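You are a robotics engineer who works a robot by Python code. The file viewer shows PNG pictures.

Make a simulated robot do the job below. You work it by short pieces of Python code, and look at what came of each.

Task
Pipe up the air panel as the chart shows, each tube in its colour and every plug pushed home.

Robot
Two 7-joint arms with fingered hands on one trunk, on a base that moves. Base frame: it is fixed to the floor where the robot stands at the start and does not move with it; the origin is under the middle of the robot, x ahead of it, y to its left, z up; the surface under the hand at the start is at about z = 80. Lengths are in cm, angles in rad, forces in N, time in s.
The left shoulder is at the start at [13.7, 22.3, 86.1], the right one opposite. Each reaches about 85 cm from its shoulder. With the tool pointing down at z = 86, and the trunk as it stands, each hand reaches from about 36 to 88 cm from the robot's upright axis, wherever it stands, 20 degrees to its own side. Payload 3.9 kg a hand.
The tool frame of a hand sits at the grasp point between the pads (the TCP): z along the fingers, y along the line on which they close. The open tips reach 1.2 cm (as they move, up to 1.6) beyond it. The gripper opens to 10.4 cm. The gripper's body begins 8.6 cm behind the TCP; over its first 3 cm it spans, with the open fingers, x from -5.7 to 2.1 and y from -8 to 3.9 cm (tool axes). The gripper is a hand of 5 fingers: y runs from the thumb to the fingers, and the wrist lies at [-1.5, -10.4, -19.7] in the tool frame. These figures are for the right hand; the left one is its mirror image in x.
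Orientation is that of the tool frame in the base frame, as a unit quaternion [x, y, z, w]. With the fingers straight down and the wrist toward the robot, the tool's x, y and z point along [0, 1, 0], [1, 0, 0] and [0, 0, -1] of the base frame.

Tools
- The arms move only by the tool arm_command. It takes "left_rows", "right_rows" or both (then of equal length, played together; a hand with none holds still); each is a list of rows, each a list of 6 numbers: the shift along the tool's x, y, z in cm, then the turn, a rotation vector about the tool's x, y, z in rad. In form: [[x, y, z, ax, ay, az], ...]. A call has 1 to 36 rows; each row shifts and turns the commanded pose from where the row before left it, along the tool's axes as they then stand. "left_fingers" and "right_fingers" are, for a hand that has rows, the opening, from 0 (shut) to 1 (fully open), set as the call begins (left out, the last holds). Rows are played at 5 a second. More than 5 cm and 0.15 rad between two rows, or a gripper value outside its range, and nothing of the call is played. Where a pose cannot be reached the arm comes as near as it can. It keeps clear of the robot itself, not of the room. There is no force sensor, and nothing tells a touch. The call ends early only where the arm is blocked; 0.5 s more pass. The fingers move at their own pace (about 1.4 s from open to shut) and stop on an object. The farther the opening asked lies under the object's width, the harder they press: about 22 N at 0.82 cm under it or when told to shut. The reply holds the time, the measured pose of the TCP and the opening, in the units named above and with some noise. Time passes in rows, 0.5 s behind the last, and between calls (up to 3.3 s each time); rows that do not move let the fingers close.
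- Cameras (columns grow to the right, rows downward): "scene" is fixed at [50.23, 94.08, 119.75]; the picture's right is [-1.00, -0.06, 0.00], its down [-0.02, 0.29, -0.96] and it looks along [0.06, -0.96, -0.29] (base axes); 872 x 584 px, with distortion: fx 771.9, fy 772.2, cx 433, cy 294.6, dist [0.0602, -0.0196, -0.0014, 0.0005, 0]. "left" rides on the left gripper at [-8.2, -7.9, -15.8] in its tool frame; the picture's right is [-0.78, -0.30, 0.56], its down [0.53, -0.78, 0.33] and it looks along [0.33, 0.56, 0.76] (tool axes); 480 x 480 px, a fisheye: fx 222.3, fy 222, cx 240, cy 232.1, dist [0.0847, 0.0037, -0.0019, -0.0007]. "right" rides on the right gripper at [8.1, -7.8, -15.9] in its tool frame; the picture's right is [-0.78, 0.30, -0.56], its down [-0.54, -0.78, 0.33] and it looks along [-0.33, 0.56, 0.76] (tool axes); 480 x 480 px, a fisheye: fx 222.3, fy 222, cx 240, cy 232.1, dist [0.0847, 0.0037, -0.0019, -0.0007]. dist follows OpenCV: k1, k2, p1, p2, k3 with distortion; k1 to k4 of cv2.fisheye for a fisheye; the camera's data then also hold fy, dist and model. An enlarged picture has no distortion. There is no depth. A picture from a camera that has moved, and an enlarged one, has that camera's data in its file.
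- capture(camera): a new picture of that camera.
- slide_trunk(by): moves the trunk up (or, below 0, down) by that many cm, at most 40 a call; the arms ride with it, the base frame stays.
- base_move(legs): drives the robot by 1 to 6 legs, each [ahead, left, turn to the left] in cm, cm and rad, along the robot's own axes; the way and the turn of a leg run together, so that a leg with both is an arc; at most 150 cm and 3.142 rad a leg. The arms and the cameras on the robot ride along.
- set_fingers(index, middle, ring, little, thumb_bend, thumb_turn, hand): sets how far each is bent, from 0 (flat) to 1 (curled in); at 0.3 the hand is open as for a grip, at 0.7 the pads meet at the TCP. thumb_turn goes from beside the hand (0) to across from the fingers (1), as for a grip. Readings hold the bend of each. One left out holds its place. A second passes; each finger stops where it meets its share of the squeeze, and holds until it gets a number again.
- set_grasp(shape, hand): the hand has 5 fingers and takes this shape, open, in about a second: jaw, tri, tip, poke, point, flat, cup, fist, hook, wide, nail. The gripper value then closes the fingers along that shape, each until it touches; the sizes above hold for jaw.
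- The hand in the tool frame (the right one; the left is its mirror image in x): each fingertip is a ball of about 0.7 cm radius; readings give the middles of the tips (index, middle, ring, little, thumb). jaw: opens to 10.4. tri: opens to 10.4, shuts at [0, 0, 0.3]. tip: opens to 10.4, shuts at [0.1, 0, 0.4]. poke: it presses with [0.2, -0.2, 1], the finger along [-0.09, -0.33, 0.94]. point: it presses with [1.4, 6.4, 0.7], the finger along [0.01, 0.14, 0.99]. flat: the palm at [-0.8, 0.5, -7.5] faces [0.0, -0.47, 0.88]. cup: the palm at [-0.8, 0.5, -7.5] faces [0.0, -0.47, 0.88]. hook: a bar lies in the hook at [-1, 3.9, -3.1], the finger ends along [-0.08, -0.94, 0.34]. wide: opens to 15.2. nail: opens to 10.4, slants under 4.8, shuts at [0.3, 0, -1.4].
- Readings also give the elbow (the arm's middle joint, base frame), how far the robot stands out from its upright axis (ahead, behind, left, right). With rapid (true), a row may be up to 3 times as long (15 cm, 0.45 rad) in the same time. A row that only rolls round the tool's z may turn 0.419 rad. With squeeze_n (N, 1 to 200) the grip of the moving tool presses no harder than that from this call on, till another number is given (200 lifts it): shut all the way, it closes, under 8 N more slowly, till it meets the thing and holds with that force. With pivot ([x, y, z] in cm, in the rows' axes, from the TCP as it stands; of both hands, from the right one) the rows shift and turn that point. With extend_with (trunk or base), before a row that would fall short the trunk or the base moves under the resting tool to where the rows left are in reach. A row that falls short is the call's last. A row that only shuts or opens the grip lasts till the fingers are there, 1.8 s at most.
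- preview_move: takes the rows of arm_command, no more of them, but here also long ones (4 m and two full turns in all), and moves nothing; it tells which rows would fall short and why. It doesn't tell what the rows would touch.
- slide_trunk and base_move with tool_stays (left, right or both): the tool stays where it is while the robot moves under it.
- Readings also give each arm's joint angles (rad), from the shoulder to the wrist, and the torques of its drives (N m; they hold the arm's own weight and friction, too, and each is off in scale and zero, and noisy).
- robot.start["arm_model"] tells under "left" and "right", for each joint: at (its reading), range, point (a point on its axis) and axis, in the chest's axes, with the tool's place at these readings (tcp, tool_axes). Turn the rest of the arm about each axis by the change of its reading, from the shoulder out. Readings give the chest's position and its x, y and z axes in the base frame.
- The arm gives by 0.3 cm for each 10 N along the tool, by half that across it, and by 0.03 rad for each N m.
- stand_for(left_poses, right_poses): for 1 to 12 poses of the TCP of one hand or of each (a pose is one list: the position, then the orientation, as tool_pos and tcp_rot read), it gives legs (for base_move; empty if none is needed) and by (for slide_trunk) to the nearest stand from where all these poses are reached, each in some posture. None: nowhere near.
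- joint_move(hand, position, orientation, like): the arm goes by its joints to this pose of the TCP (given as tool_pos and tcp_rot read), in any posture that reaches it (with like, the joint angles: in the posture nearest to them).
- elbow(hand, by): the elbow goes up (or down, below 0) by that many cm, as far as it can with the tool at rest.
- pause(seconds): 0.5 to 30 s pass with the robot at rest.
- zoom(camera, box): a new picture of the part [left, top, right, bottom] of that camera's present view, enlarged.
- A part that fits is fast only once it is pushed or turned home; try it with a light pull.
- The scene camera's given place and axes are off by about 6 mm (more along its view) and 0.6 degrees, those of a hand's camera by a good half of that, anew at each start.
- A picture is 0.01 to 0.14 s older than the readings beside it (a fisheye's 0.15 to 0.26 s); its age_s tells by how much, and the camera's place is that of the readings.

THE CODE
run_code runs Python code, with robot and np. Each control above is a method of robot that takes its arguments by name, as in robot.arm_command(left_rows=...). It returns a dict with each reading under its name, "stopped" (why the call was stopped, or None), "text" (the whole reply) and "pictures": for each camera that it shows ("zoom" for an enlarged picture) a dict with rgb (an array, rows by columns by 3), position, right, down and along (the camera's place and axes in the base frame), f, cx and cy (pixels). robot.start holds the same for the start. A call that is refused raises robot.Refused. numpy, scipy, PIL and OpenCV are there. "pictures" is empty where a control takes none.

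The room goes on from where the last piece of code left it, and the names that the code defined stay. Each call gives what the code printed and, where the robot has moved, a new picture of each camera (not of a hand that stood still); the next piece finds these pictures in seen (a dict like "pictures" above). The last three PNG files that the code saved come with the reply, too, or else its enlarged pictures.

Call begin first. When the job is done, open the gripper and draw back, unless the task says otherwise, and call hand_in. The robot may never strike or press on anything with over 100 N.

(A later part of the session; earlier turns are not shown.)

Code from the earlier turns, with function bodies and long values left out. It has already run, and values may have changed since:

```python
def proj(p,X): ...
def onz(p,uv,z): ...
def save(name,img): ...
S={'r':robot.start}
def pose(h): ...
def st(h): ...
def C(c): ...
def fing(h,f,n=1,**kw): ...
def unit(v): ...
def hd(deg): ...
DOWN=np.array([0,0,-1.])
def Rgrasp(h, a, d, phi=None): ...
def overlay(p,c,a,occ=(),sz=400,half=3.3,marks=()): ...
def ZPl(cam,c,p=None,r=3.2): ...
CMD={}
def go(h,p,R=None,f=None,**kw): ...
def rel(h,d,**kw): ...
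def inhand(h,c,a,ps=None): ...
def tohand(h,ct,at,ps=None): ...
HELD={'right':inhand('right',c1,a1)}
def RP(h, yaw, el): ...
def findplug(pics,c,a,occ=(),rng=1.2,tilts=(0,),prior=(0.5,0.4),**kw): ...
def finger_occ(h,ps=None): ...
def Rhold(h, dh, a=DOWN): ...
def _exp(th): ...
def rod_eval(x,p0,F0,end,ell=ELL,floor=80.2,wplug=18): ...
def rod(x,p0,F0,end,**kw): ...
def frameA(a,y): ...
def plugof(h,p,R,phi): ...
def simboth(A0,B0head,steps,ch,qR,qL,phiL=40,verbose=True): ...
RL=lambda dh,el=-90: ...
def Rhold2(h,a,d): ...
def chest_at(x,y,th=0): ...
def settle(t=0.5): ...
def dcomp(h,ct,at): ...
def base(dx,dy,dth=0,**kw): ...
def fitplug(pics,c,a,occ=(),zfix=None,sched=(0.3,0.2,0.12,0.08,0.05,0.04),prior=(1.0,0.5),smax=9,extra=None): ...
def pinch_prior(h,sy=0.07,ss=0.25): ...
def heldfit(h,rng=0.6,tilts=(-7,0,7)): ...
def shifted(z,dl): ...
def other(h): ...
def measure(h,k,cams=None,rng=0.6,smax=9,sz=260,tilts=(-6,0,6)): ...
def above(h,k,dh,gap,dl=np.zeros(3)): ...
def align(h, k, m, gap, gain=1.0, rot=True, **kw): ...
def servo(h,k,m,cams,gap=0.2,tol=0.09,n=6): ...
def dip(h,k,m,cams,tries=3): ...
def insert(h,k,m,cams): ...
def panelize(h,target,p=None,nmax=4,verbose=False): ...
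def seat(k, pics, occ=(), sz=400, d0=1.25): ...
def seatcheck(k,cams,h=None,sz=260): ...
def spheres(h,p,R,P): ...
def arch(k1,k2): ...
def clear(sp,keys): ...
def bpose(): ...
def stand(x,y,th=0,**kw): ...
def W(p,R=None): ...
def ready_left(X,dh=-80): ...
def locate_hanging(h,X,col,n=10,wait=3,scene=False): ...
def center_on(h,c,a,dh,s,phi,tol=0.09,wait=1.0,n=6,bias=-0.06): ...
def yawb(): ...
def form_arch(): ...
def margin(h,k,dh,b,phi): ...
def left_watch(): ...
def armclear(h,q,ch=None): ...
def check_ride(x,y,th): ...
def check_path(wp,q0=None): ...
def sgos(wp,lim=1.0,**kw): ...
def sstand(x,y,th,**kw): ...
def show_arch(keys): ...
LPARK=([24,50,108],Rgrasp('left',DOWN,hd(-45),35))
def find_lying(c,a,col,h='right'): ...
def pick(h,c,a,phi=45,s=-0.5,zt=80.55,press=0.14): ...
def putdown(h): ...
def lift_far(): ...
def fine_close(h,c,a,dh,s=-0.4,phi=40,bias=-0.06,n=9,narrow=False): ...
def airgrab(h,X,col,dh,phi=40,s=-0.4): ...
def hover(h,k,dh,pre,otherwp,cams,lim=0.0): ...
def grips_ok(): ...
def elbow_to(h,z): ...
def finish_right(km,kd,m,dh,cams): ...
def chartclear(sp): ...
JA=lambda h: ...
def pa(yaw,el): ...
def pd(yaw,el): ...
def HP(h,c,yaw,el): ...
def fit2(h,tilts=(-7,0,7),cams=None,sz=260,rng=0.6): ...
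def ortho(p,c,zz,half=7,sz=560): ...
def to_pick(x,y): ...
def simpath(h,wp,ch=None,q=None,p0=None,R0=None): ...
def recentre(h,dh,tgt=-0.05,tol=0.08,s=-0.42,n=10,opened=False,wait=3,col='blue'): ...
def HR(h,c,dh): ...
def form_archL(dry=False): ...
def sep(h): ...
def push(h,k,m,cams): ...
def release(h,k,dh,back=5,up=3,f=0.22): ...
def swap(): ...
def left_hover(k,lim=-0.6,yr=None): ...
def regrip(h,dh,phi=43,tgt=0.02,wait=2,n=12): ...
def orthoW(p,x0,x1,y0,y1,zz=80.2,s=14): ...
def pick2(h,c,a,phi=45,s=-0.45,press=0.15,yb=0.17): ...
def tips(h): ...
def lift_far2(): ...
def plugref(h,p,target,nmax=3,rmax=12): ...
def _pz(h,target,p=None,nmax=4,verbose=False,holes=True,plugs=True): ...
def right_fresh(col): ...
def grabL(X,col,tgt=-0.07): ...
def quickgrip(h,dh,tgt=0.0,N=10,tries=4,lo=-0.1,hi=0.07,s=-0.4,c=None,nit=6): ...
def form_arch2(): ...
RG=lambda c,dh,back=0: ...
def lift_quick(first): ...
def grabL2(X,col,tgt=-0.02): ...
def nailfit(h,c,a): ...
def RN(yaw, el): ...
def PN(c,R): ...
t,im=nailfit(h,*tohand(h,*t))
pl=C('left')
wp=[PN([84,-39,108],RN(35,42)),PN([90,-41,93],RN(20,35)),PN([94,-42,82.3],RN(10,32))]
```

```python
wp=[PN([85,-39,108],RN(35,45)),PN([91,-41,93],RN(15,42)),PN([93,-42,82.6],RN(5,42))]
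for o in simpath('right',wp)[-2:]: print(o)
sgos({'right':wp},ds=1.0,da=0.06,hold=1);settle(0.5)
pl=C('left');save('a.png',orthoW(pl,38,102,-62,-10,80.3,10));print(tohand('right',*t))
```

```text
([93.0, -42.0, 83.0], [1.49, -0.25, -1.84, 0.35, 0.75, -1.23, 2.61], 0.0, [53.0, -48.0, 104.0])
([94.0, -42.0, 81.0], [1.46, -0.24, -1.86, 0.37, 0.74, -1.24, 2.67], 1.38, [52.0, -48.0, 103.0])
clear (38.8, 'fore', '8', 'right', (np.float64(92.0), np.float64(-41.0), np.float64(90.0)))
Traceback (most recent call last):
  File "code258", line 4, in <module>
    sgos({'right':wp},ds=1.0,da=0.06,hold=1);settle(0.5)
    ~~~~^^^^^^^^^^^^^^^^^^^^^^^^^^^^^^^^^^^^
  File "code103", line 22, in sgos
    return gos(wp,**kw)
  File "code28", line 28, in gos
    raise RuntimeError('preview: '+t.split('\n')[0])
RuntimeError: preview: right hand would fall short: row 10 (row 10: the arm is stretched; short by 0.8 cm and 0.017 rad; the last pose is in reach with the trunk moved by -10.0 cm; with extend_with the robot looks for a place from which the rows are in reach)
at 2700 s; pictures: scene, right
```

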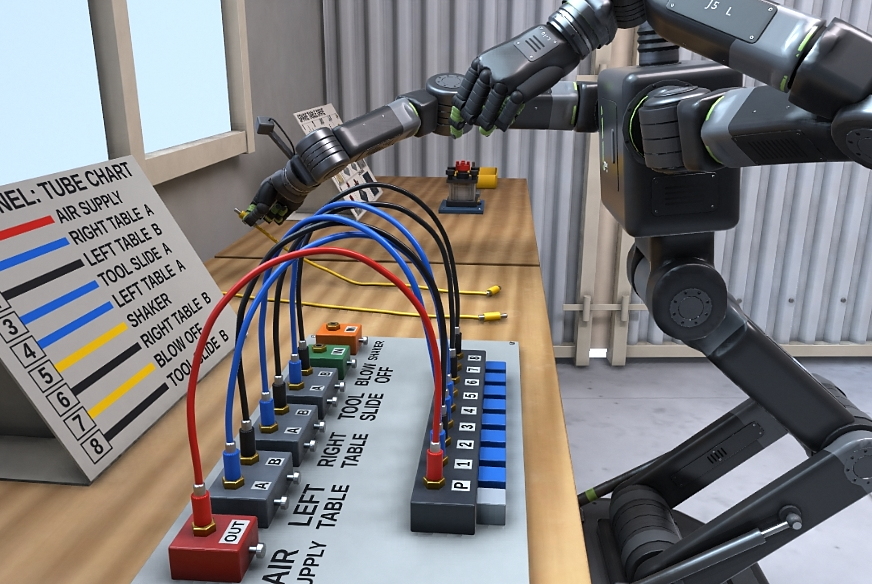

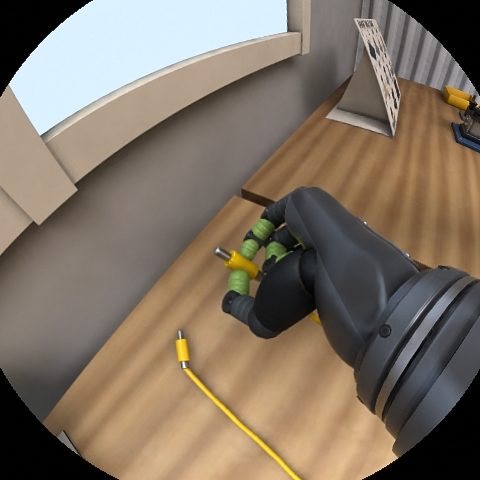

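```python
st('right')
sgos({'right':[PN([91.3,-42,83.2],RN(8,42))]},ds=0.8,da=0.06,hold=1);settle(0.5)
pl=C('left');save('a.png',orthoW(pl,38,102,-62,-10,80.3,10));print(tohand('right',*t))
z2=robot.zoom(camera='scene',box=[200,190,350,290])['pictures']['zoom'];save('b.png',z2['rgb'])
```

```text
right [ 91.9  -40.72  90.66] z [ 0.648  0.163 -0.744] y [ 0.244 -0.97   0.   ] w 0.72 q [1.719, -0.03, -1.939, 0.883, 0.883, -1.34, 2.697]
clear (38.7, 'fore', '8', 'right', (np.float64(92.0), np.float64(-41.0), np.float64(88.0)))
(array([ 91.527, -42.084,  83.142]), array([0.707, 0.144, 0.693]))
at 2703 s; pictures: scene, right, a.png, b.png
```

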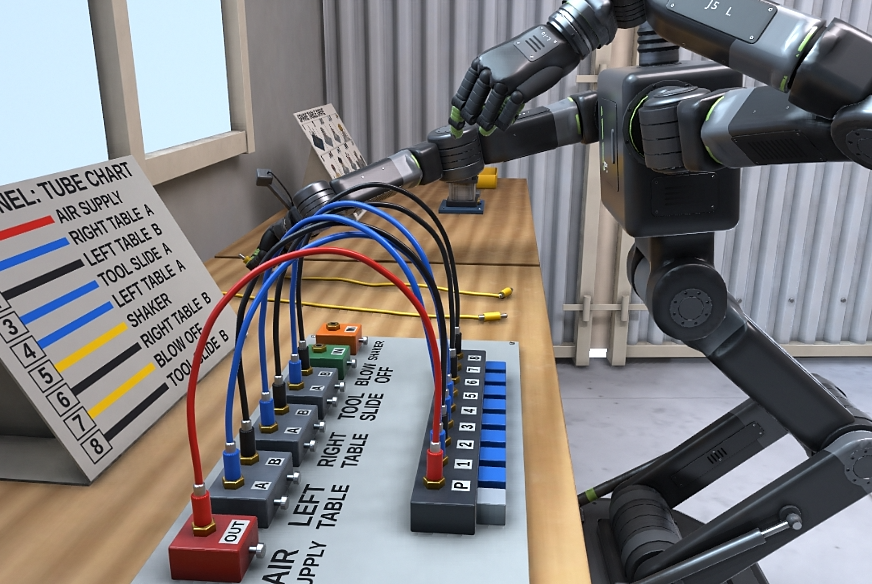

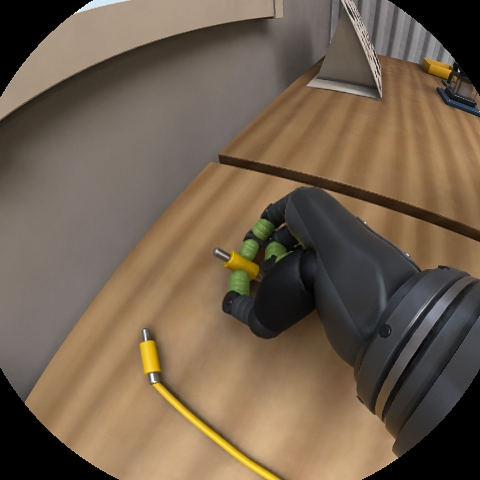

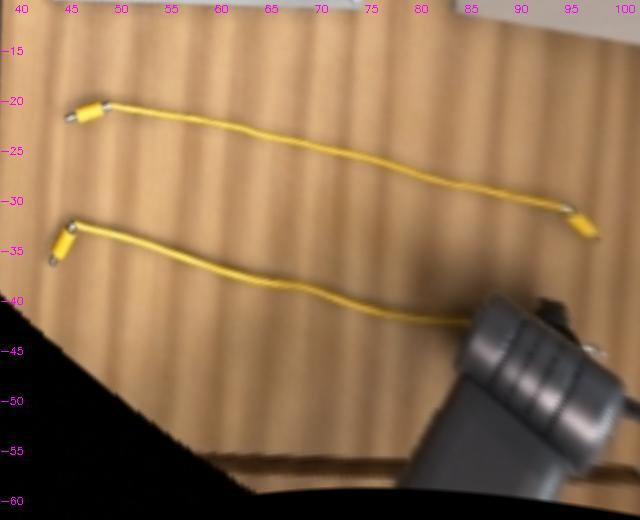

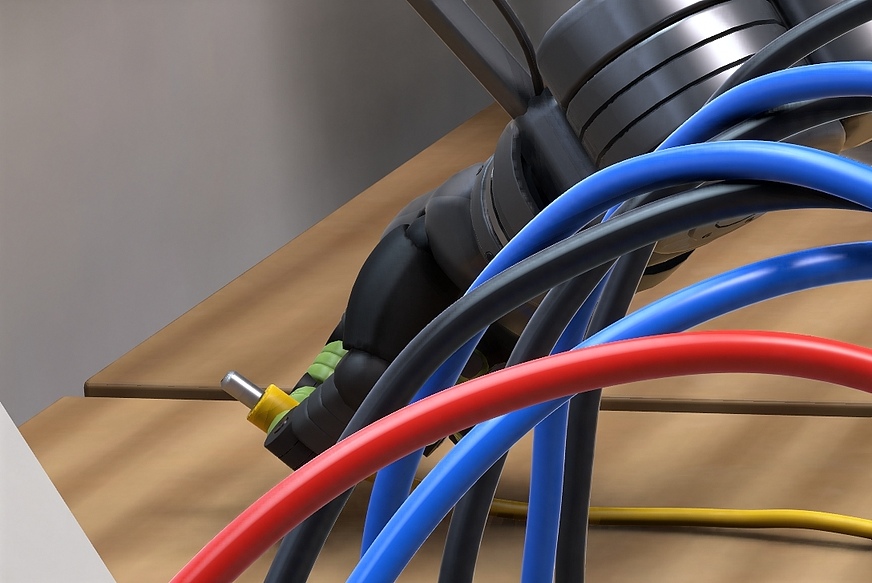

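```python
rel('right',[-0.3,0,-0.7],ds=0.5,hold=1);fing('right',0.3,4);settle(0.5)
rel('right',[-1,0,6],ds=1.2)
wp=[(np.array([80,-46,102.]),RN(60,20)),(np.array([76,-50,104.]),RN(120,0)),W([60,-20,102],RP('right',-30,-5))]
for o in simpath('right',wp)[::4]: print(o)
sgos({'right':wp},ds=2,hold=1);settle()
pl=C('left');pr=C('right');save('a.png',np.vstack([orthoW(pl,38,102,-62,-10,80.3,10),orthoW(pr,38,102,-62,-10,80.3,10)]))
```

```text
([90.0, -43.0, 89.0], [1.52, 0.08, -1.57, 1.02, 0.53, -1.53, 2.57], 0.0, [54.0, -59.0, 106.0])
([85.0, -44.0, 95.0], [1.64, 0.36, -1.5, 1.44, 0.71, -1.51, 2.18], 0.0, [53.0, -68.0, 110.0])
([80.0, -46.0, 102.0], [1.77, 0.53, -1.42, 1.58, 1.01, -1.46, 1.68], 0.0, [51.0, -73.0, 114.0])
([78.0, -48.0, 103.0], [1.79, 0.63, -1.41, 1.62, 1.15, -1.32, 1.19], 0.0, [49.0, -76.0, 114.0])
([77.0, -49.0, 104.0], [1.8, 0.69, -1.38, 1.59, 1.35, -1.25, 0.64], 0.0, [48.0, -77.0, 114.0])
([77.0, -52.0, 104.0], [1.81, 0.73, -1.38, 1.62, 1.37, -1.22, 0.22], 0.0, [47.0, -79.0, 114.0])
([78.0, -55.0, 103.0], [1.78, 0.83, -1.42, 1.76, 1.2, -1.09, -0.08], 0.0, [45.0, -81.0, 113.0])
clear (39.5, 'fore', '8', 'right', (np.float64(89.0), np.float64(-43.0), np.float64(89.0)))
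at 2719 s; pictures: scene, right, a.png
```

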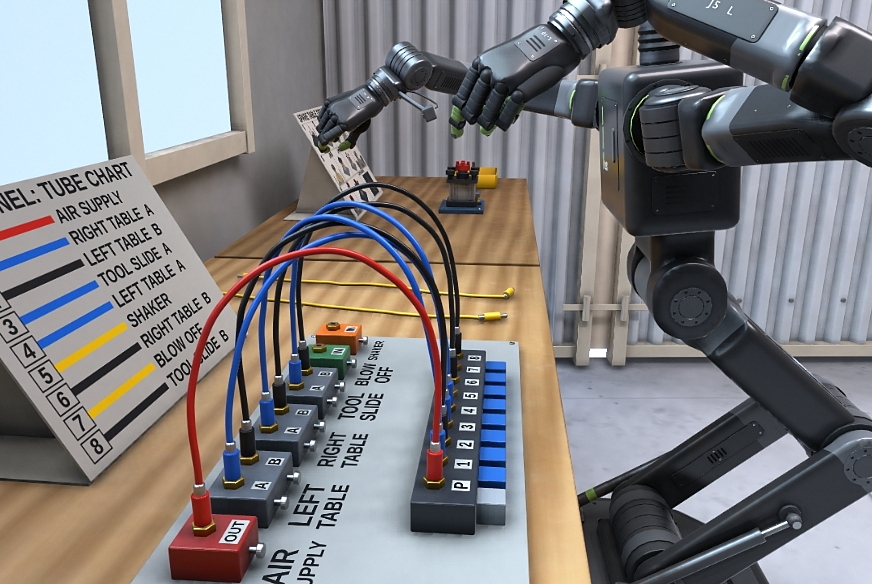

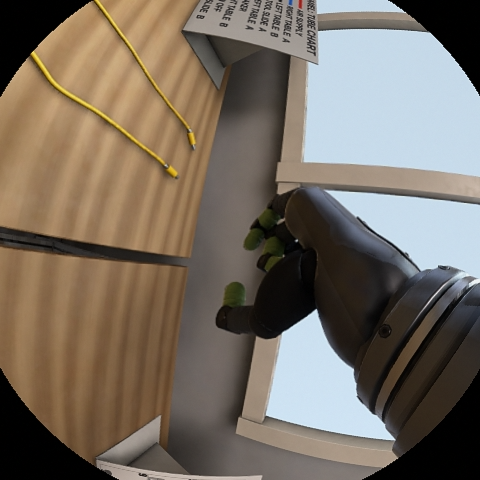

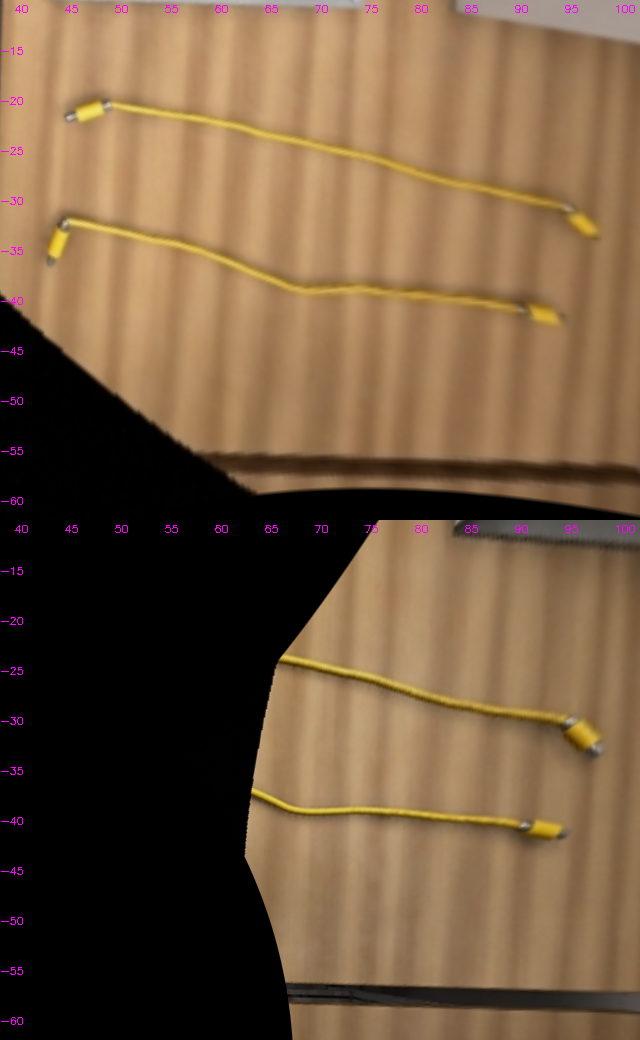

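```python
def isnail(h): return 'nail' in str(S['r'][h+'_shape'])
print(S['r']['right_shape'],S['r']['left_shape'])
def PB(h):
    sg=1 if h=='right' else -1
    return np.array([0.3*sg,-0.12,-1.44]) if isnail(h) else np.array([0.05*sg,-0.08,0.42])
def dcomp(h,ct,at):
    dt=unit(np.cross([0,1,0],at))*(1 if h=='right' else -1);ft=np.array(S['r'][h+'_fingertips']);m=PB(h)
    return dict(off=round(float((ct-m)@dt),2),s=round(float((m-ct)@at),2),phi=round(float(np.degrees(np.arctan2(abs(at[0]),at[2]))),1),sep=round(float(ft[0][1]-ft[4][1]),2))
def tcp_for(h,c,a,d,s=-0.3,back=0.0,phi=None):
    R=Rgrasp(h,a,d,phi);return np.array(c)+unit(a)*s-unit(d)*back-R@PB(h),R
def pinch_prior(h,sy=0.07,ss=0.25):
    p,R=pose(h);ft=np.array(S['r'][h+'_fingertips']);m=(ft[0]+ft[4])/2;B=PB(h) if isnail(h) else np.array([0,-0.08,0.42]);s0=(B-HELD[h][0])@HELD[h][1]
    y0=0.0 if isnail(h) else 0.03
    def ex(c,a):
        ct,at=R.T@(c-p),R.T@a;s=(B-ct)@at
        return [((ct+s*at)[1]-m[1]-y0)/sy,(s-s0)/ss,at[1]/0.12]
    return ex
_focc_tip=finger_occ
def finger_occ(h,ps=None):
    if not isnail(h): return _focc_tip(h,ps)
    p,R=ps or pose(h);ft=np.array(S['r'][h+'_fingertips']);out=[]
    for i,dv,dv2,L in[(0,[0,0.88,-0.47],[0,0.4,-0.92],2.0),(4,[0,-0.9,-0.43],[0,-0.2,-0.98],2.6)]:
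        for t_,r in((0,0.75),(0.5,0.82),(1,0.87),(1.5,0.9),(L,1.05)): out.append((p+R@(ft[i]+np.array(dv)*t_),r))
        for t_ in (1,2,3): out.append((p+R@(ft[i]+np.array(dv)*L+np.array(dv2)*t_),1.05))
    return out
to_pick(18.5,-17)
c,a=find_lying([92.3,-41.2,80.55],hd(-12),'yellow')
```

```text
nail tip
clear (-0.9, 'curl', '8', 'left', (np.float64(60.0), np.float64(4.0), np.float64(103.0)))
Traceback (most recent call last):
  File "code262", line 27, in <module>
    to_pick(18.5,-17)
    ~~~~~~~^^^^^^^^^^
  File "code151", line 2, in to_pick
    sgos({'left':[(W([43,40,102]),None),W(*LPARK)],'right':[(W([58,-28,102]),None),W([62,-26,100],RP('right',-10,-5))]},ds=2.5,f={'right':0.21})
    ~~~~^^^^^^^^^^^^^^^^^^^^^^^^^^^^^^^^^^^^^^^^^^^^^^^^^^^^^^^^^^^^^^^^^^^^^^^^^^^^^^^^^^^^^^^^^^^^^^^^^^^^^^^^^^^^^^^^^^^^^^^^^^^^^^^^^^^^^^^^
  File "code103", line 21, in sgos
    if w[0]<lim: raise RuntimeError('too close')
                 ^^^^^^^^^^^^^^^^^^^^^^^^^^^^^^^
RuntimeError: too close
at 2719 s; pictures: none, as the robot has not moved
```

```python
sgos({'left':[W(*LPARK)],'right':[W([62,-26,100],RP('right',-10,-5))]},ds=2.5,f={'right':0.23})
sstand(18.5,-17,0);st('right');print(bpose())
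c,a=find_lying([92.3,-41.2,80.55],hd(-12),'yellow')
```

```text
clear (8.1, 'ix', '8', 'left', (np.float64(49.0), np.float64(4.0), np.float64(111.0)))
ride clear (11.8, 'ix', '2', 'left', np.float64(0.67))
base [18.25, -17.19, 0.0] []
right [ 80.62 -43.24  99.96] z [ 0.632 -0.113 -0.767] y [0.178 0.984 0.001] w 2.36 q [1.679, 1.014, -1.4, 1.59, 1.696, -0.841, -1.094]
[ 18.25 -17.19   0.  ]
clear (47.5, 'ix', '8', 'right', (np.float64(82.0), np.float64(-43.0), np.float64(98.0)))
[ 91.871 -41.37   80.582] [ 0.982 -0.186 -0.003] [(131, 0.95)]
at 2727 s; pictures: scene, right, left, a.png
```

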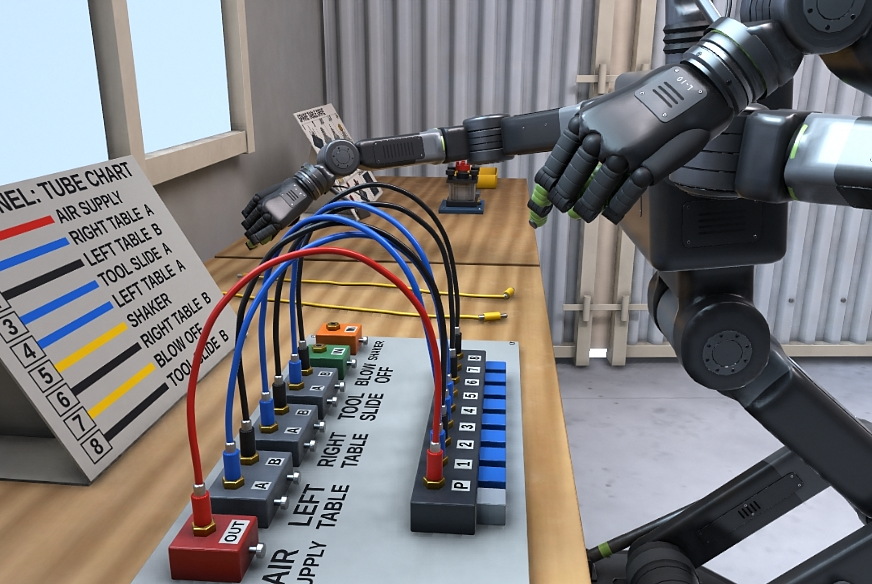

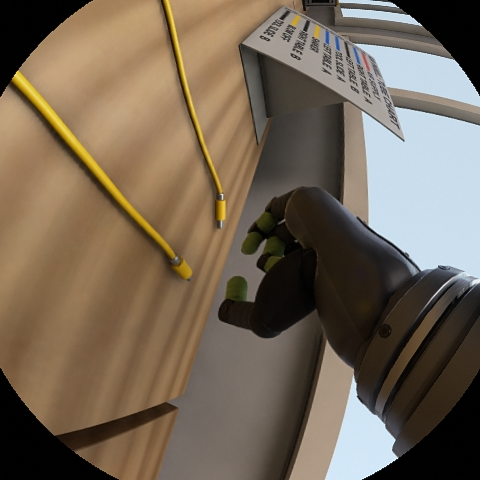

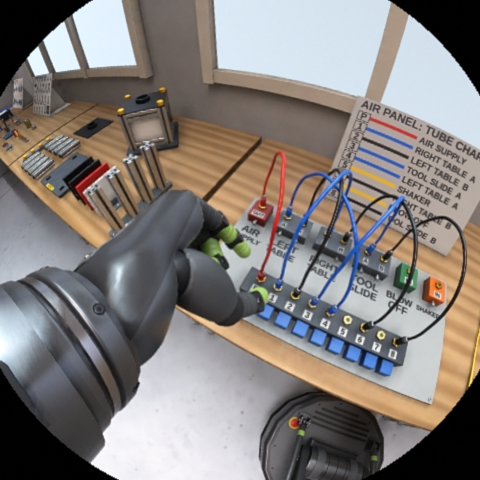

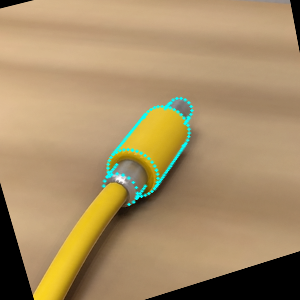

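```python
def npick(h,c,a,phi=50,s=-0.35,zt=80.55):
    ims=[]
    p,R=tcp_for(h,c,a,DOWN,s=s,back=2.2,phi=phi);go(h,p,R,f=0.23,ds=1.0,hold=1);settle()
    z=ZPl(h,c,r=4);occ=finger_occ(h);c1,a1,ql=findplug([z],c,a,occ,rng=1.0,tilts=(-8,0,8),prior=(0.5,0.3));print('hover',c1,a1,ql);ims.append(overlay(z,c1,a1,occ,sz=220)['rgb'])
    if np.linalg.norm(c1-c)>1.3 or ql[0][0]*ql[0][1]<70 or abs(c1[2]-zt)>0.5:
        save('a.png',np.hstack(ims));raise RuntimeError('doubtful fit')
    c1=onz(z,proj(z,c1),(c1[2]+zt)/2);a1=unit([a1[0],a1[1],0])
    p,R=tcp_for(h,c1,a1,DOWN,s=s,back=0.6,phi=phi);go(h,p,R,ds=0.6,hold=1);settle()
    z=ZPl(h,c1);occ=finger_occ(h);c2,a2,ql=findplug([z],c1,a1,occ,rng=0.5,prior=(0.15,0.1));print('near',c2,ql,dcomp(h,*inhand(h,c2,a2)));ims.append(overlay(z,c2,a2,occ,sz=220)['rgb'])
    e=tcp_for(h,c2,a1,DOWN,s=s,back=0.4,phi=phi)[0]-pose(h)[0]
    if np.linalg.norm(e)>0.9 or ql[0][0]*ql[0][1]<60: save('a.png',np.hstack(ims));raise RuntimeError('doubtful')
    rel(h,e*[0.7,0.7,0]+[0,0,-0.1],ds=0.3,hold=1,free=False)
    for i in range(5):
        rel(h,[0,0,-0.17],ds=0.2,hold=1,free=False);settle(0.5);lag=pose(h)[0]-CMD[h]['p'];p,R=pose(h);zz=(p+R@PB(h))[2];print('  lag',lag.round(2),'pinch z %.2f'%zz)
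        if (lag[2]>0.13 and zz<81.0) or zz<80.5: break
    HELD[h]=inhand(h,c2,a2)
    fing(h,0,3,squeeze_n=5);ims.append(heldfit(h)[0]);rel(h,[0,0,2.4],ds=0.8,hold=1);ims.append(heldfit(h)[0]);fing(h,0,2,squeeze_n=200);settle();ims.append(heldfit(h)[0])
    save('a.png',np.hstack(ims));return dcomp(h,*HELD[h])
d=npick('right',c,a);ims=[]
for i in range(5):
    if sep('right')<1.8: break
    settle(8);ims.append(heldfit('right')[0])
save('b.png',np.hstack(ims))
```

```text
hover [ 91.499 -41.452  80.69 ] [ 0.983 -0.184 -0.011] [(130, 0.97)]
near [ 91.72  -41.539  80.711] [(106, 0.92)] {'off': 0.65, 's': -0.57, 'phi': 49.9, 'sep': 3.84}
  lag [ 0.01  0.16 -0.05] pinch z 80.94
  lag [ 0.06 -0.05  0.03] pinch z 80.85
  lag [ 0.07 -0.08  0.13] pinch z 80.78
  lag [ 0.01 -0.13  0.38] pinch z 80.86
right 2736.4 [ 0.35 -0.04 -1.27] [-0.76  0.    0.65] [(102, 0.91)] {'off': 0.16, 's': -0.07, 'phi': 49.2, 'sep': 2.64}
right 2737.9 [ 0.24 -0.18 -0.97] [-0.8  -0.    0.59] [(98, 0.89)] {'off': 0.34, 's': -0.33, 'phi': 53.5, 'sep': 2.65}
right 2739.3 [ 0.25 -0.16 -0.88] [-0.81  0.02  0.58] [(99, 0.9)] {'off': 0.43, 's': -0.36, 'phi': 54.3, 'sep': 2.39}
right 2747.3 [ 0.27 -0.12 -0.79] [-0.81 -0.01  0.59] [(97, 0.87)] {'off': 0.51, 's': -0.41, 'phi': 53.7, 'sep': 2.41}
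right 2755.3 [ 0.29 -0.16 -0.85] [-0.81 -0.01  0.59] [(99, 0.85)] {'off': 0.47, 's': -0.36, 'phi': 53.8, 'sep': 2.46}
right 2763.4 [ 0.23 -0.15 -0.82] [-0.83 -0.02  0.56] [(99, 0.91)] {'off': 0.48, 's': -0.4, 'phi': 56.2, 'sep': 2.39}
right 2771.4 [ 0.26 -0.13 -0.81] [-0.84 -0.04  0.54] [(98, 0.88)] {'off': 0.5, 's': -0.37, 'phi': 57.1, 'sep': 2.39}
right 2779.4 [ 0.26 -0.13 -0.82] [-0.84 -0.04  0.54] [(97, 0.91)] {'off': 0.49, 's': -0.37, 'phi': 57.2, 'sep': 2.39}
at 2779 s; pictures: scene, right, a.png, b.png
```

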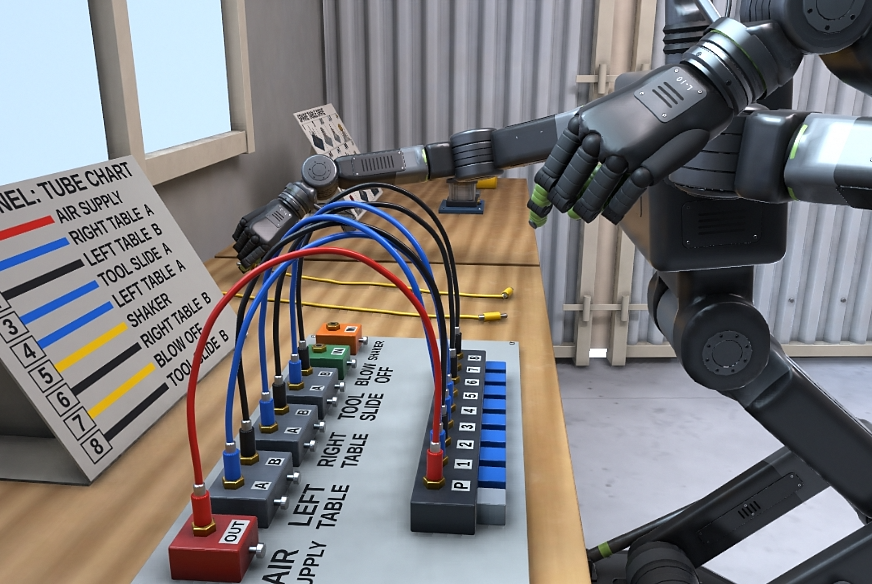

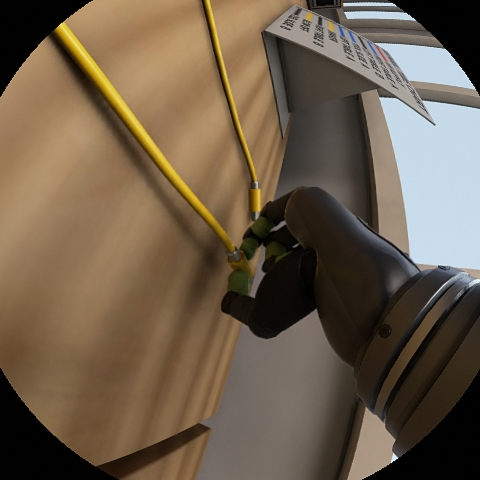

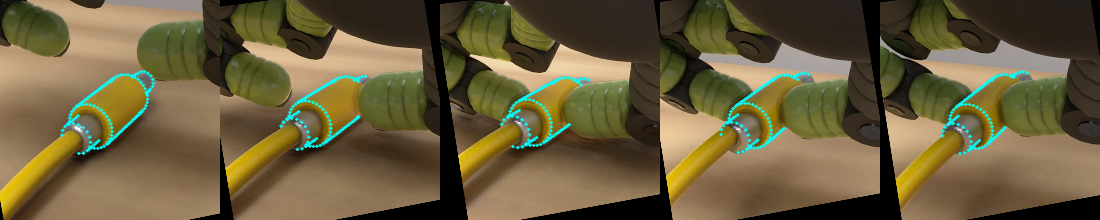

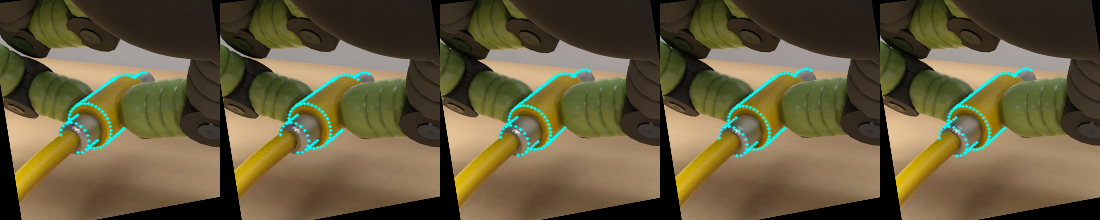

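```python
first=[HP('right',[86,-42,97],-12,20),HP('right',[73,-43,117],-18,48)]
for o in simpath('right',first)[::4]: print(o)
sgos({'right':first},ds=1.5,da=0.08,hold=1);settle();ims=[heldfit('right')[0]]
for i in range(3):
    if sep('right')<1.8: break
    settle(8);ims.append(heldfit('right')[0])
save('b.png',np.hstack(ims))
```

```text
([92.0, -42.0, 84.0], [1.38, 0.62, -1.33, 0.95, 1.83, -0.65, -1.6], 0.0, [49.0, -57.0, 103.0])
([88.0, -42.0, 93.0], [1.49, 0.83, -1.39, 1.33, 1.63, -0.58, -1.31], 0.0, [45.0, -62.0, 107.0])
([84.0, -42.0, 101.0], [1.6, 1.0, -1.4, 1.65, 1.33, -0.57, -1.0], 0.0, [41.0, -66.0, 109.0])
([79.0, -43.0, 109.0], [1.66, 1.14, -1.32, 1.94, 1.03, -0.64, -0.73], 0.0, [37.0, -68.0, 111.0])
([74.0, -43.0, 117.0], [1.74, 1.24, -1.23, 2.15, 0.89, -0.75, -0.62], 0.0, [34.0, -70.0, 112.0])
clear (45.2, 'ix', '8', 'right', (np.float64(76.0), np.float64(-43.0), np.float64(113.0)))
right 2786.8 [ 0.19 -0.12 -0.94] [-0.85 -0.01  0.52] [(102, 0.91)] {'off': 0.38, 's': -0.35, 'phi': 58.7, 'sep': 2.39}
right 2794.8 [ 0.19 -0.12 -0.94] [-0.85 -0.01  0.52] [(102, 0.9)] {'off': 0.37, 's': -0.35, 'phi': 58.7, 'sep': 2.39}
right 2802.8 [ 0.19 -0.12 -0.94] [-0.85 -0.01  0.52] [(102, 0.91)] {'off': 0.37, 's': -0.35, 'phi': 58.7, 'sep': 2.39}
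right 2810.8 [ 0.18 -0.11 -0.95] [-0.86  0.01  0.52] [(103, 0.89)] {'off': 0.36, 's': -0.36, 'phi': 58.9, 'sep': 2.39}
at 2811 s; pictures: scene, right, b.png
```

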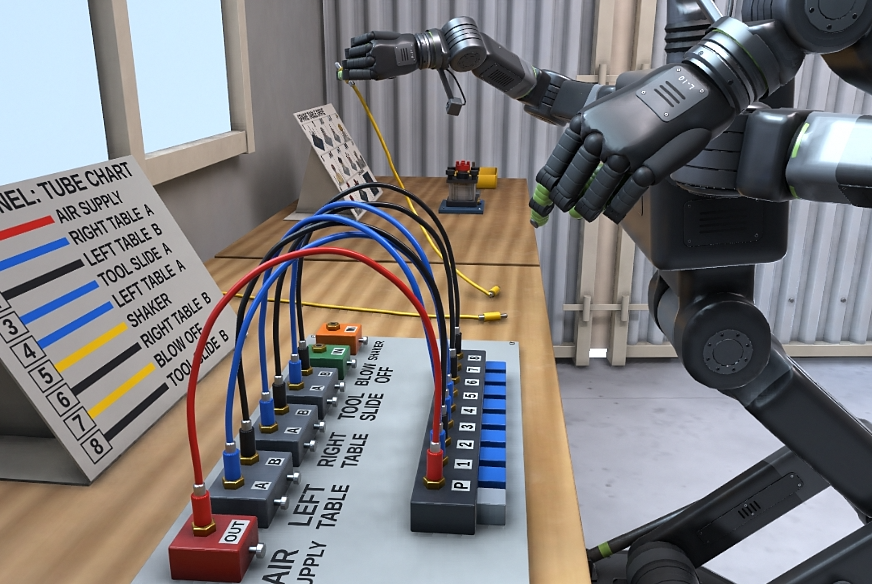

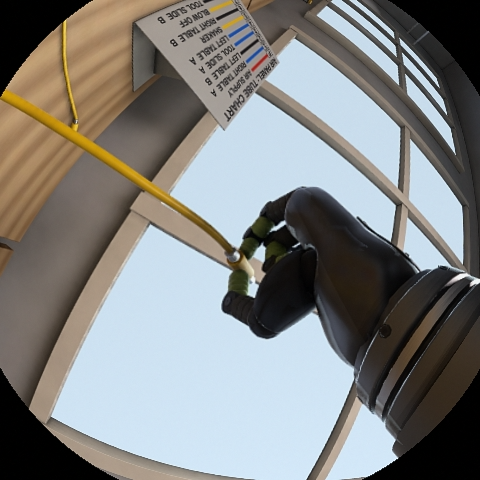

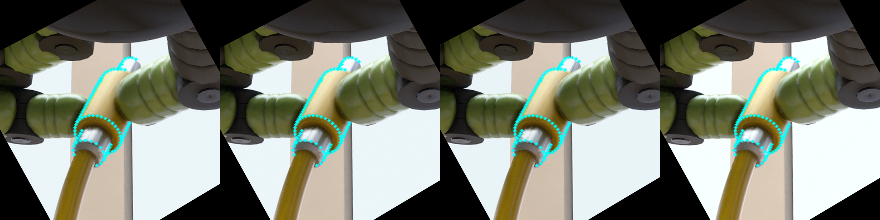

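```python
X=lift_quick([HP('right',[73,-43,118],-18,50)]);settle(3);save('b.png',heldfit('right')[0]);st('left')
y=yawb()
wp=[HP('right',W([57.6,-18.7,134]),y-50,20),HP('right',W([60,-17.7,122]),y-65,-35),(W([63,-9,113]),Rhold('right',y+92))]
for o in simpath('right',wp)[::4]: print(o)
```

```text
base [9.09, -35.28, -0.004] []
clear (6.5, 'ix', '8', 'left', (np.float64(48.0), np.float64(2.0), np.float64(108.0)))
clear (8.4, 'fore', '8', 'left', (np.float64(59.0), np.float64(-32.0), np.float64(95.0)))
right [ 63.83 -45.9  143.65] z [ 0.846 -0.498  0.19 ] y [0.507 0.862 0.005] w 0.87 q [2.199, 0.475, -1.182, 1.74, 0.581, -1.347, -0.565]
right 2829.1 [ 0.48 -0.06 -0.98] [-0.85 -0.03  0.53] [(88, 0.68)] {'off': 0.49, 's': -0.09, 'phi': 58.0, 'sep': 2.4}
left [ 58.92 -31.83  94.75] z [ 0.108 -0.634 -0.766] y [ 0.985  0.17  -0.002] w 2.98 q [1.279, 0.754, -1.175, 2.145, 0.744, -1.166, 1.784]
([64.0, -47.0, 142.0], [2.19, 0.47, -1.17, 1.7, 0.63, -1.4, -0.53], 0.0, [39.0, -71.0, 126.0])
([66.0, -52.0, 137.0], [2.18, 0.44, -1.11, 1.52, 0.83, -1.6, -0.42], 0.0, [39.0, -70.0, 126.0])
([68.0, -55.0, 132.0], [2.15, 0.42, -1.06, 1.27, 1.01, -1.71, -0.3], 0.0, [40.0, -70.0, 126.0])
([68.0, -54.0, 127.0], [2.05, 0.42, -0.99, 1.14, 1.16, -1.73, -0.07], 0.0, [41.0, -70.0, 123.0])
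([69.0, -54.0, 121.0], [1.92, 0.46, -0.9, 1.06, 1.33, -1.69, 0.14], 0.0, [42.0, -71.0, 119.0])
([71.0, -50.0, 117.0], [1.71, 0.53, -0.79, 1.19, 1.42, -1.49, 0.5], 0.0, [42.0, -73.0, 113.0])
([72.0, -46.0, 114.0], [1.45, 0.57, -0.7, 1.37, 1.44, -1.19, 0.85], 0.0, [41.0, -74.0, 106.0])
at 2829 s; pictures: scene, right, left, b.png
```

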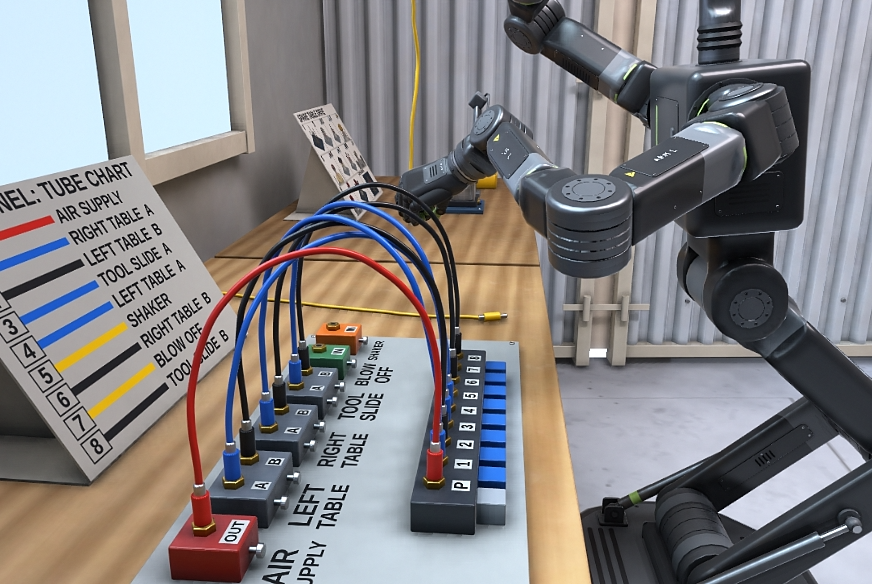

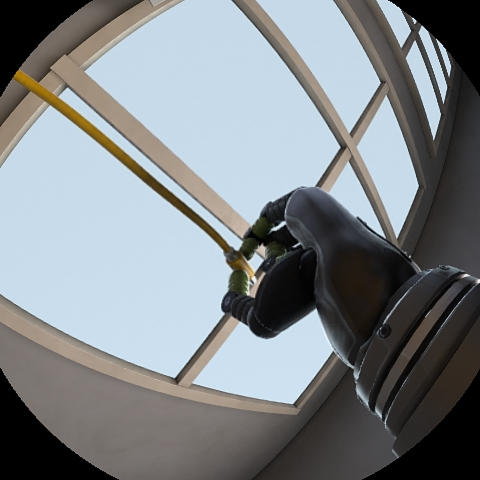

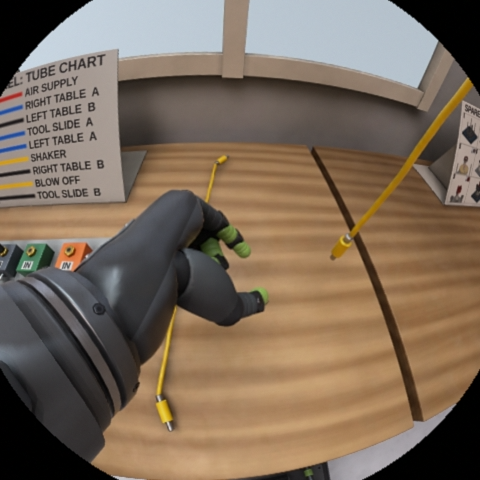

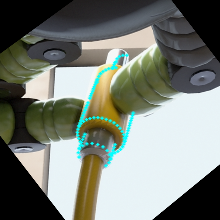

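```python
HELD['right']=(np.array([0.19,-0.12,-0.94]),unit([-0.853,-0.005,0.52]))
settle(5)
d=grabL2(X,'yellow');print(d,tips('left'))
```

```text
2836.2 [ 61.36 -43.65  92.96] moving 0.00 [(135, 0.97)]
near [ 61.603 -43.771  93.17 ] [(129, 0.97)]
   2841.1 {'off': -0.15, 's': -0.56, 'phi': 40.0, 'sep': 3.8} y 0.07 mv 0.74 [(108, 0.98)]
   2842.7 {'off': -0.18, 's': -0.63, 'phi': 40.2, 'sep': 3.8} y 0.11 mv 0.02 [(109, 0.99)]
   2844.5 {'off': -0.12, 's': -0.6, 'phi': 40.3, 'sep': 3.8} y 0.22 mv 0.04 [(113, 0.95)]
left 2846.2 [0.39 0.15 0.74] [0.64 0.   0.77] [(86, 0.97)] {'off': -0.13, 's': -0.53, 'phi': 40.0, 'sep': 2.44}
left 2847.1 [0.64 0.18 0.54] [0.68 0.03 0.73] [(78, 0.92)] {'off': -0.42, 's': -0.57, 'phi': 43.2, 'sep': 2.19}
{'off': -0.42, 's': -0.57, 'phi': 43.2, 'sep': 2.19} ([-0.11, 1.23, 0.4], [0.31, -0.96, 0.15])
at 2847 s; pictures: scene, left, a.png
```

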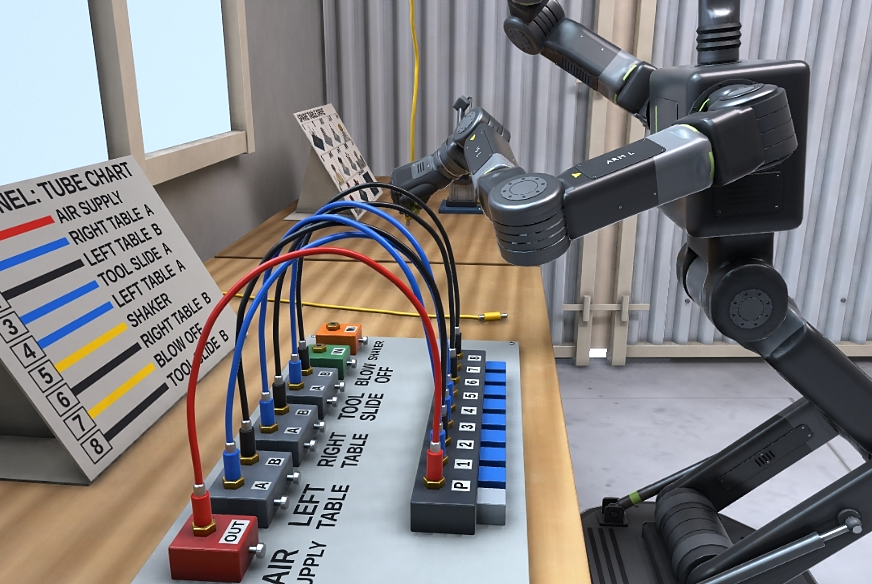

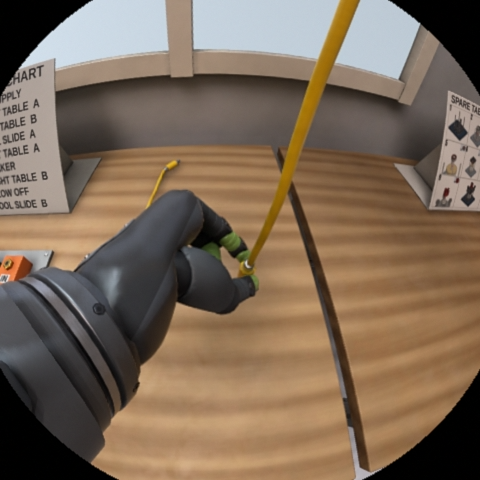

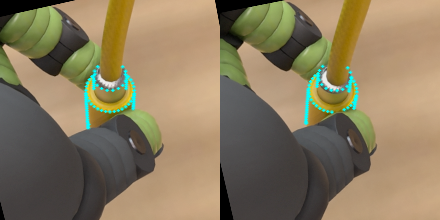

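```python
def trial(tgt,watch=0,N=200,tol=0.05):
    h='left';dh=-80;c=tohand(h,*HELD[h])[0] if h in HELD else S['hang'][0]
    if h in HELD: fing(h,0.22,2);HELD.pop(h);settle(1.5)
    for i in range(10):
        z=ZPl(h,c,r=4);c,a,ql=findplug([z],c,DOWN,finger_occ(h),rng=1.0,prior=(0.4,0.12));t0=inhand(h,c,a);settle(0.5)
        z=ZPl(h,c,r=4);c,a,ql=findplug([z],c,DOWN,finger_occ(h),rng=0.6,prior=(0.4,0.12));t=inhand(h,c,a);d=dcomp(h,*t);mv=np.linalg.norm(t[0]-t0[0]);ey=t[0][1]+0.0;S['hang']=(c,a)
        print('  ',S['r']['t'],d,'y %.2f mv %.2f'%(ey,mv),ql)
        if ql[0][0]*ql[0][1]<70: save('a.png',overlay(z,c,a)['rgb']);return None
        if mv>0.1: settle(0.7);continue
        if abs(d['off']-tgt)<tol and abs(ey)<0.2 and abs(d['s']+0.4)<0.2: break
        e=hd(dh)*(d['off']-tgt)+pose(h)[1][:,1]*ey+np.array([0,0,d['s']+0.4]);go(h,CMD[h]['p']+(0.7 if np.linalg.norm(e)<0.5 else 0.85)*e,ds=0.7,hold=1,free=False);settle(0.5)
    else: print('not centred');return None
    fing(h,0,3,squeeze_n=5);HELD[h]=t;ims=[heldfit(h)[0]];print('   ',tips(h));fing(h,0,2,squeeze_n=N);ims.append(heldfit(h)[0]);print('   ',tips(h))
    for i in range(watch):
        if sep(h)<1.8: break
        settle(6);ims.append(heldfit(h)[0]);print('   ',tips(h))
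    save('a.png',np.hstack(ims));return dcomp(h,*HELD[h])
trial(0.1,watch=4);print(sep('right'))
```

```text
2850.8 {'off': -0.03, 's': -0.59, 'phi': 40.3, 'sep': 3.88} y 0.13 mv 0.06 [(119, 0.96)]
   2852.3 {'off': 0.06, 's': -0.64, 'phi': 40.2, 'sep': 3.88} y -0.01 mv 0.02 [(110, 0.95)]
   2853.9 {'off': 0.15, 's': -0.13, 'phi': 40.3, 'sep': 3.88} y 0.15 mv 0.03 [(120, 0.97)]
   2855.6 {'off': 0.01, 's': -0.44, 'phi': 40.2, 'sep': 3.88} y -0.04 mv 0.03 [(111, 0.95)]
   2857.1 {'off': 0.29, 's': -0.29, 'phi': 40.3, 'sep': 3.88} y -0.08 mv 0.04 [(112, 0.96)]
   2858.6 {'off': -0.0, 's': -0.35, 'phi': 40.4, 'sep': 3.88} y 0.19 mv 0.02 [(122, 0.94)]
   2860.1 {'off': 0.08, 's': -0.27, 'phi': 40.1, 'sep': 3.88} y -0.08 mv 0.03 [(111, 0.95)]
left 2861.8 [-0.06 -0.04  0.6 ] [ 0.64 -0.02  0.76] [(90, 0.97)] {'off': 0.12, 's': -0.13, 'phi': 40.1, 'sep': 2.36}
    ([-0.08, 1.09, 0.49], [0.0, -1.27, 0.31])
left 2862.7 [-0.11 -0.07  0.54] [ 0.65 -0.02  0.76] [(87, 0.97)] {'off': 0.12, 's': -0.05, 'phi': 40.7, 'sep': 2.22}
    ([-0.1, 0.99, 0.46], [-0.04, -1.23, 0.28])
left 2868.7 [-0.13 -0.07  0.5 ] [ 0.65 -0.03  0.76] [(87, 0.97)] {'off': 0.12, 's': -0.01, 'phi': 40.6, 'sep': 2.22}
    ([-0.1, 0.99, 0.46], [-0.04, -1.23, 0.28])
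left 2874.7 [-0.28 -0.04  0.55] [ 0.62 -0.07  0.78] [(82, 0.95)] {'off': 0.26, 's': 0.04, 'phi': 38.6, 'sep': 2.13}
    ([-0.11, 0.97, 0.47], [0.12, -1.16, 0.25])
left 2881.1 [-0.08 -0.04  0.53] [0.64 0.08 0.77] [(94, 0.99)] {'off': 0.09, 's': -0.07, 'phi': 39.8, 'sep': 2.17}
    ([-0.05, 1.02, 0.58], [0.16, -1.15, 0.31])
left 2887.1 [-0.18 -0.06  0.56] [ 0.65 -0.04  0.76] [(88, 0.97)] {'off': 0.19, 's': -0.02, 'phi': 40.2, 'sep': 2.17}
    ([0.0, 0.98, 0.43], [-0.02, -1.19, 0.26])
2.42
at 2887 s; pictures: scene, left, a.png
```

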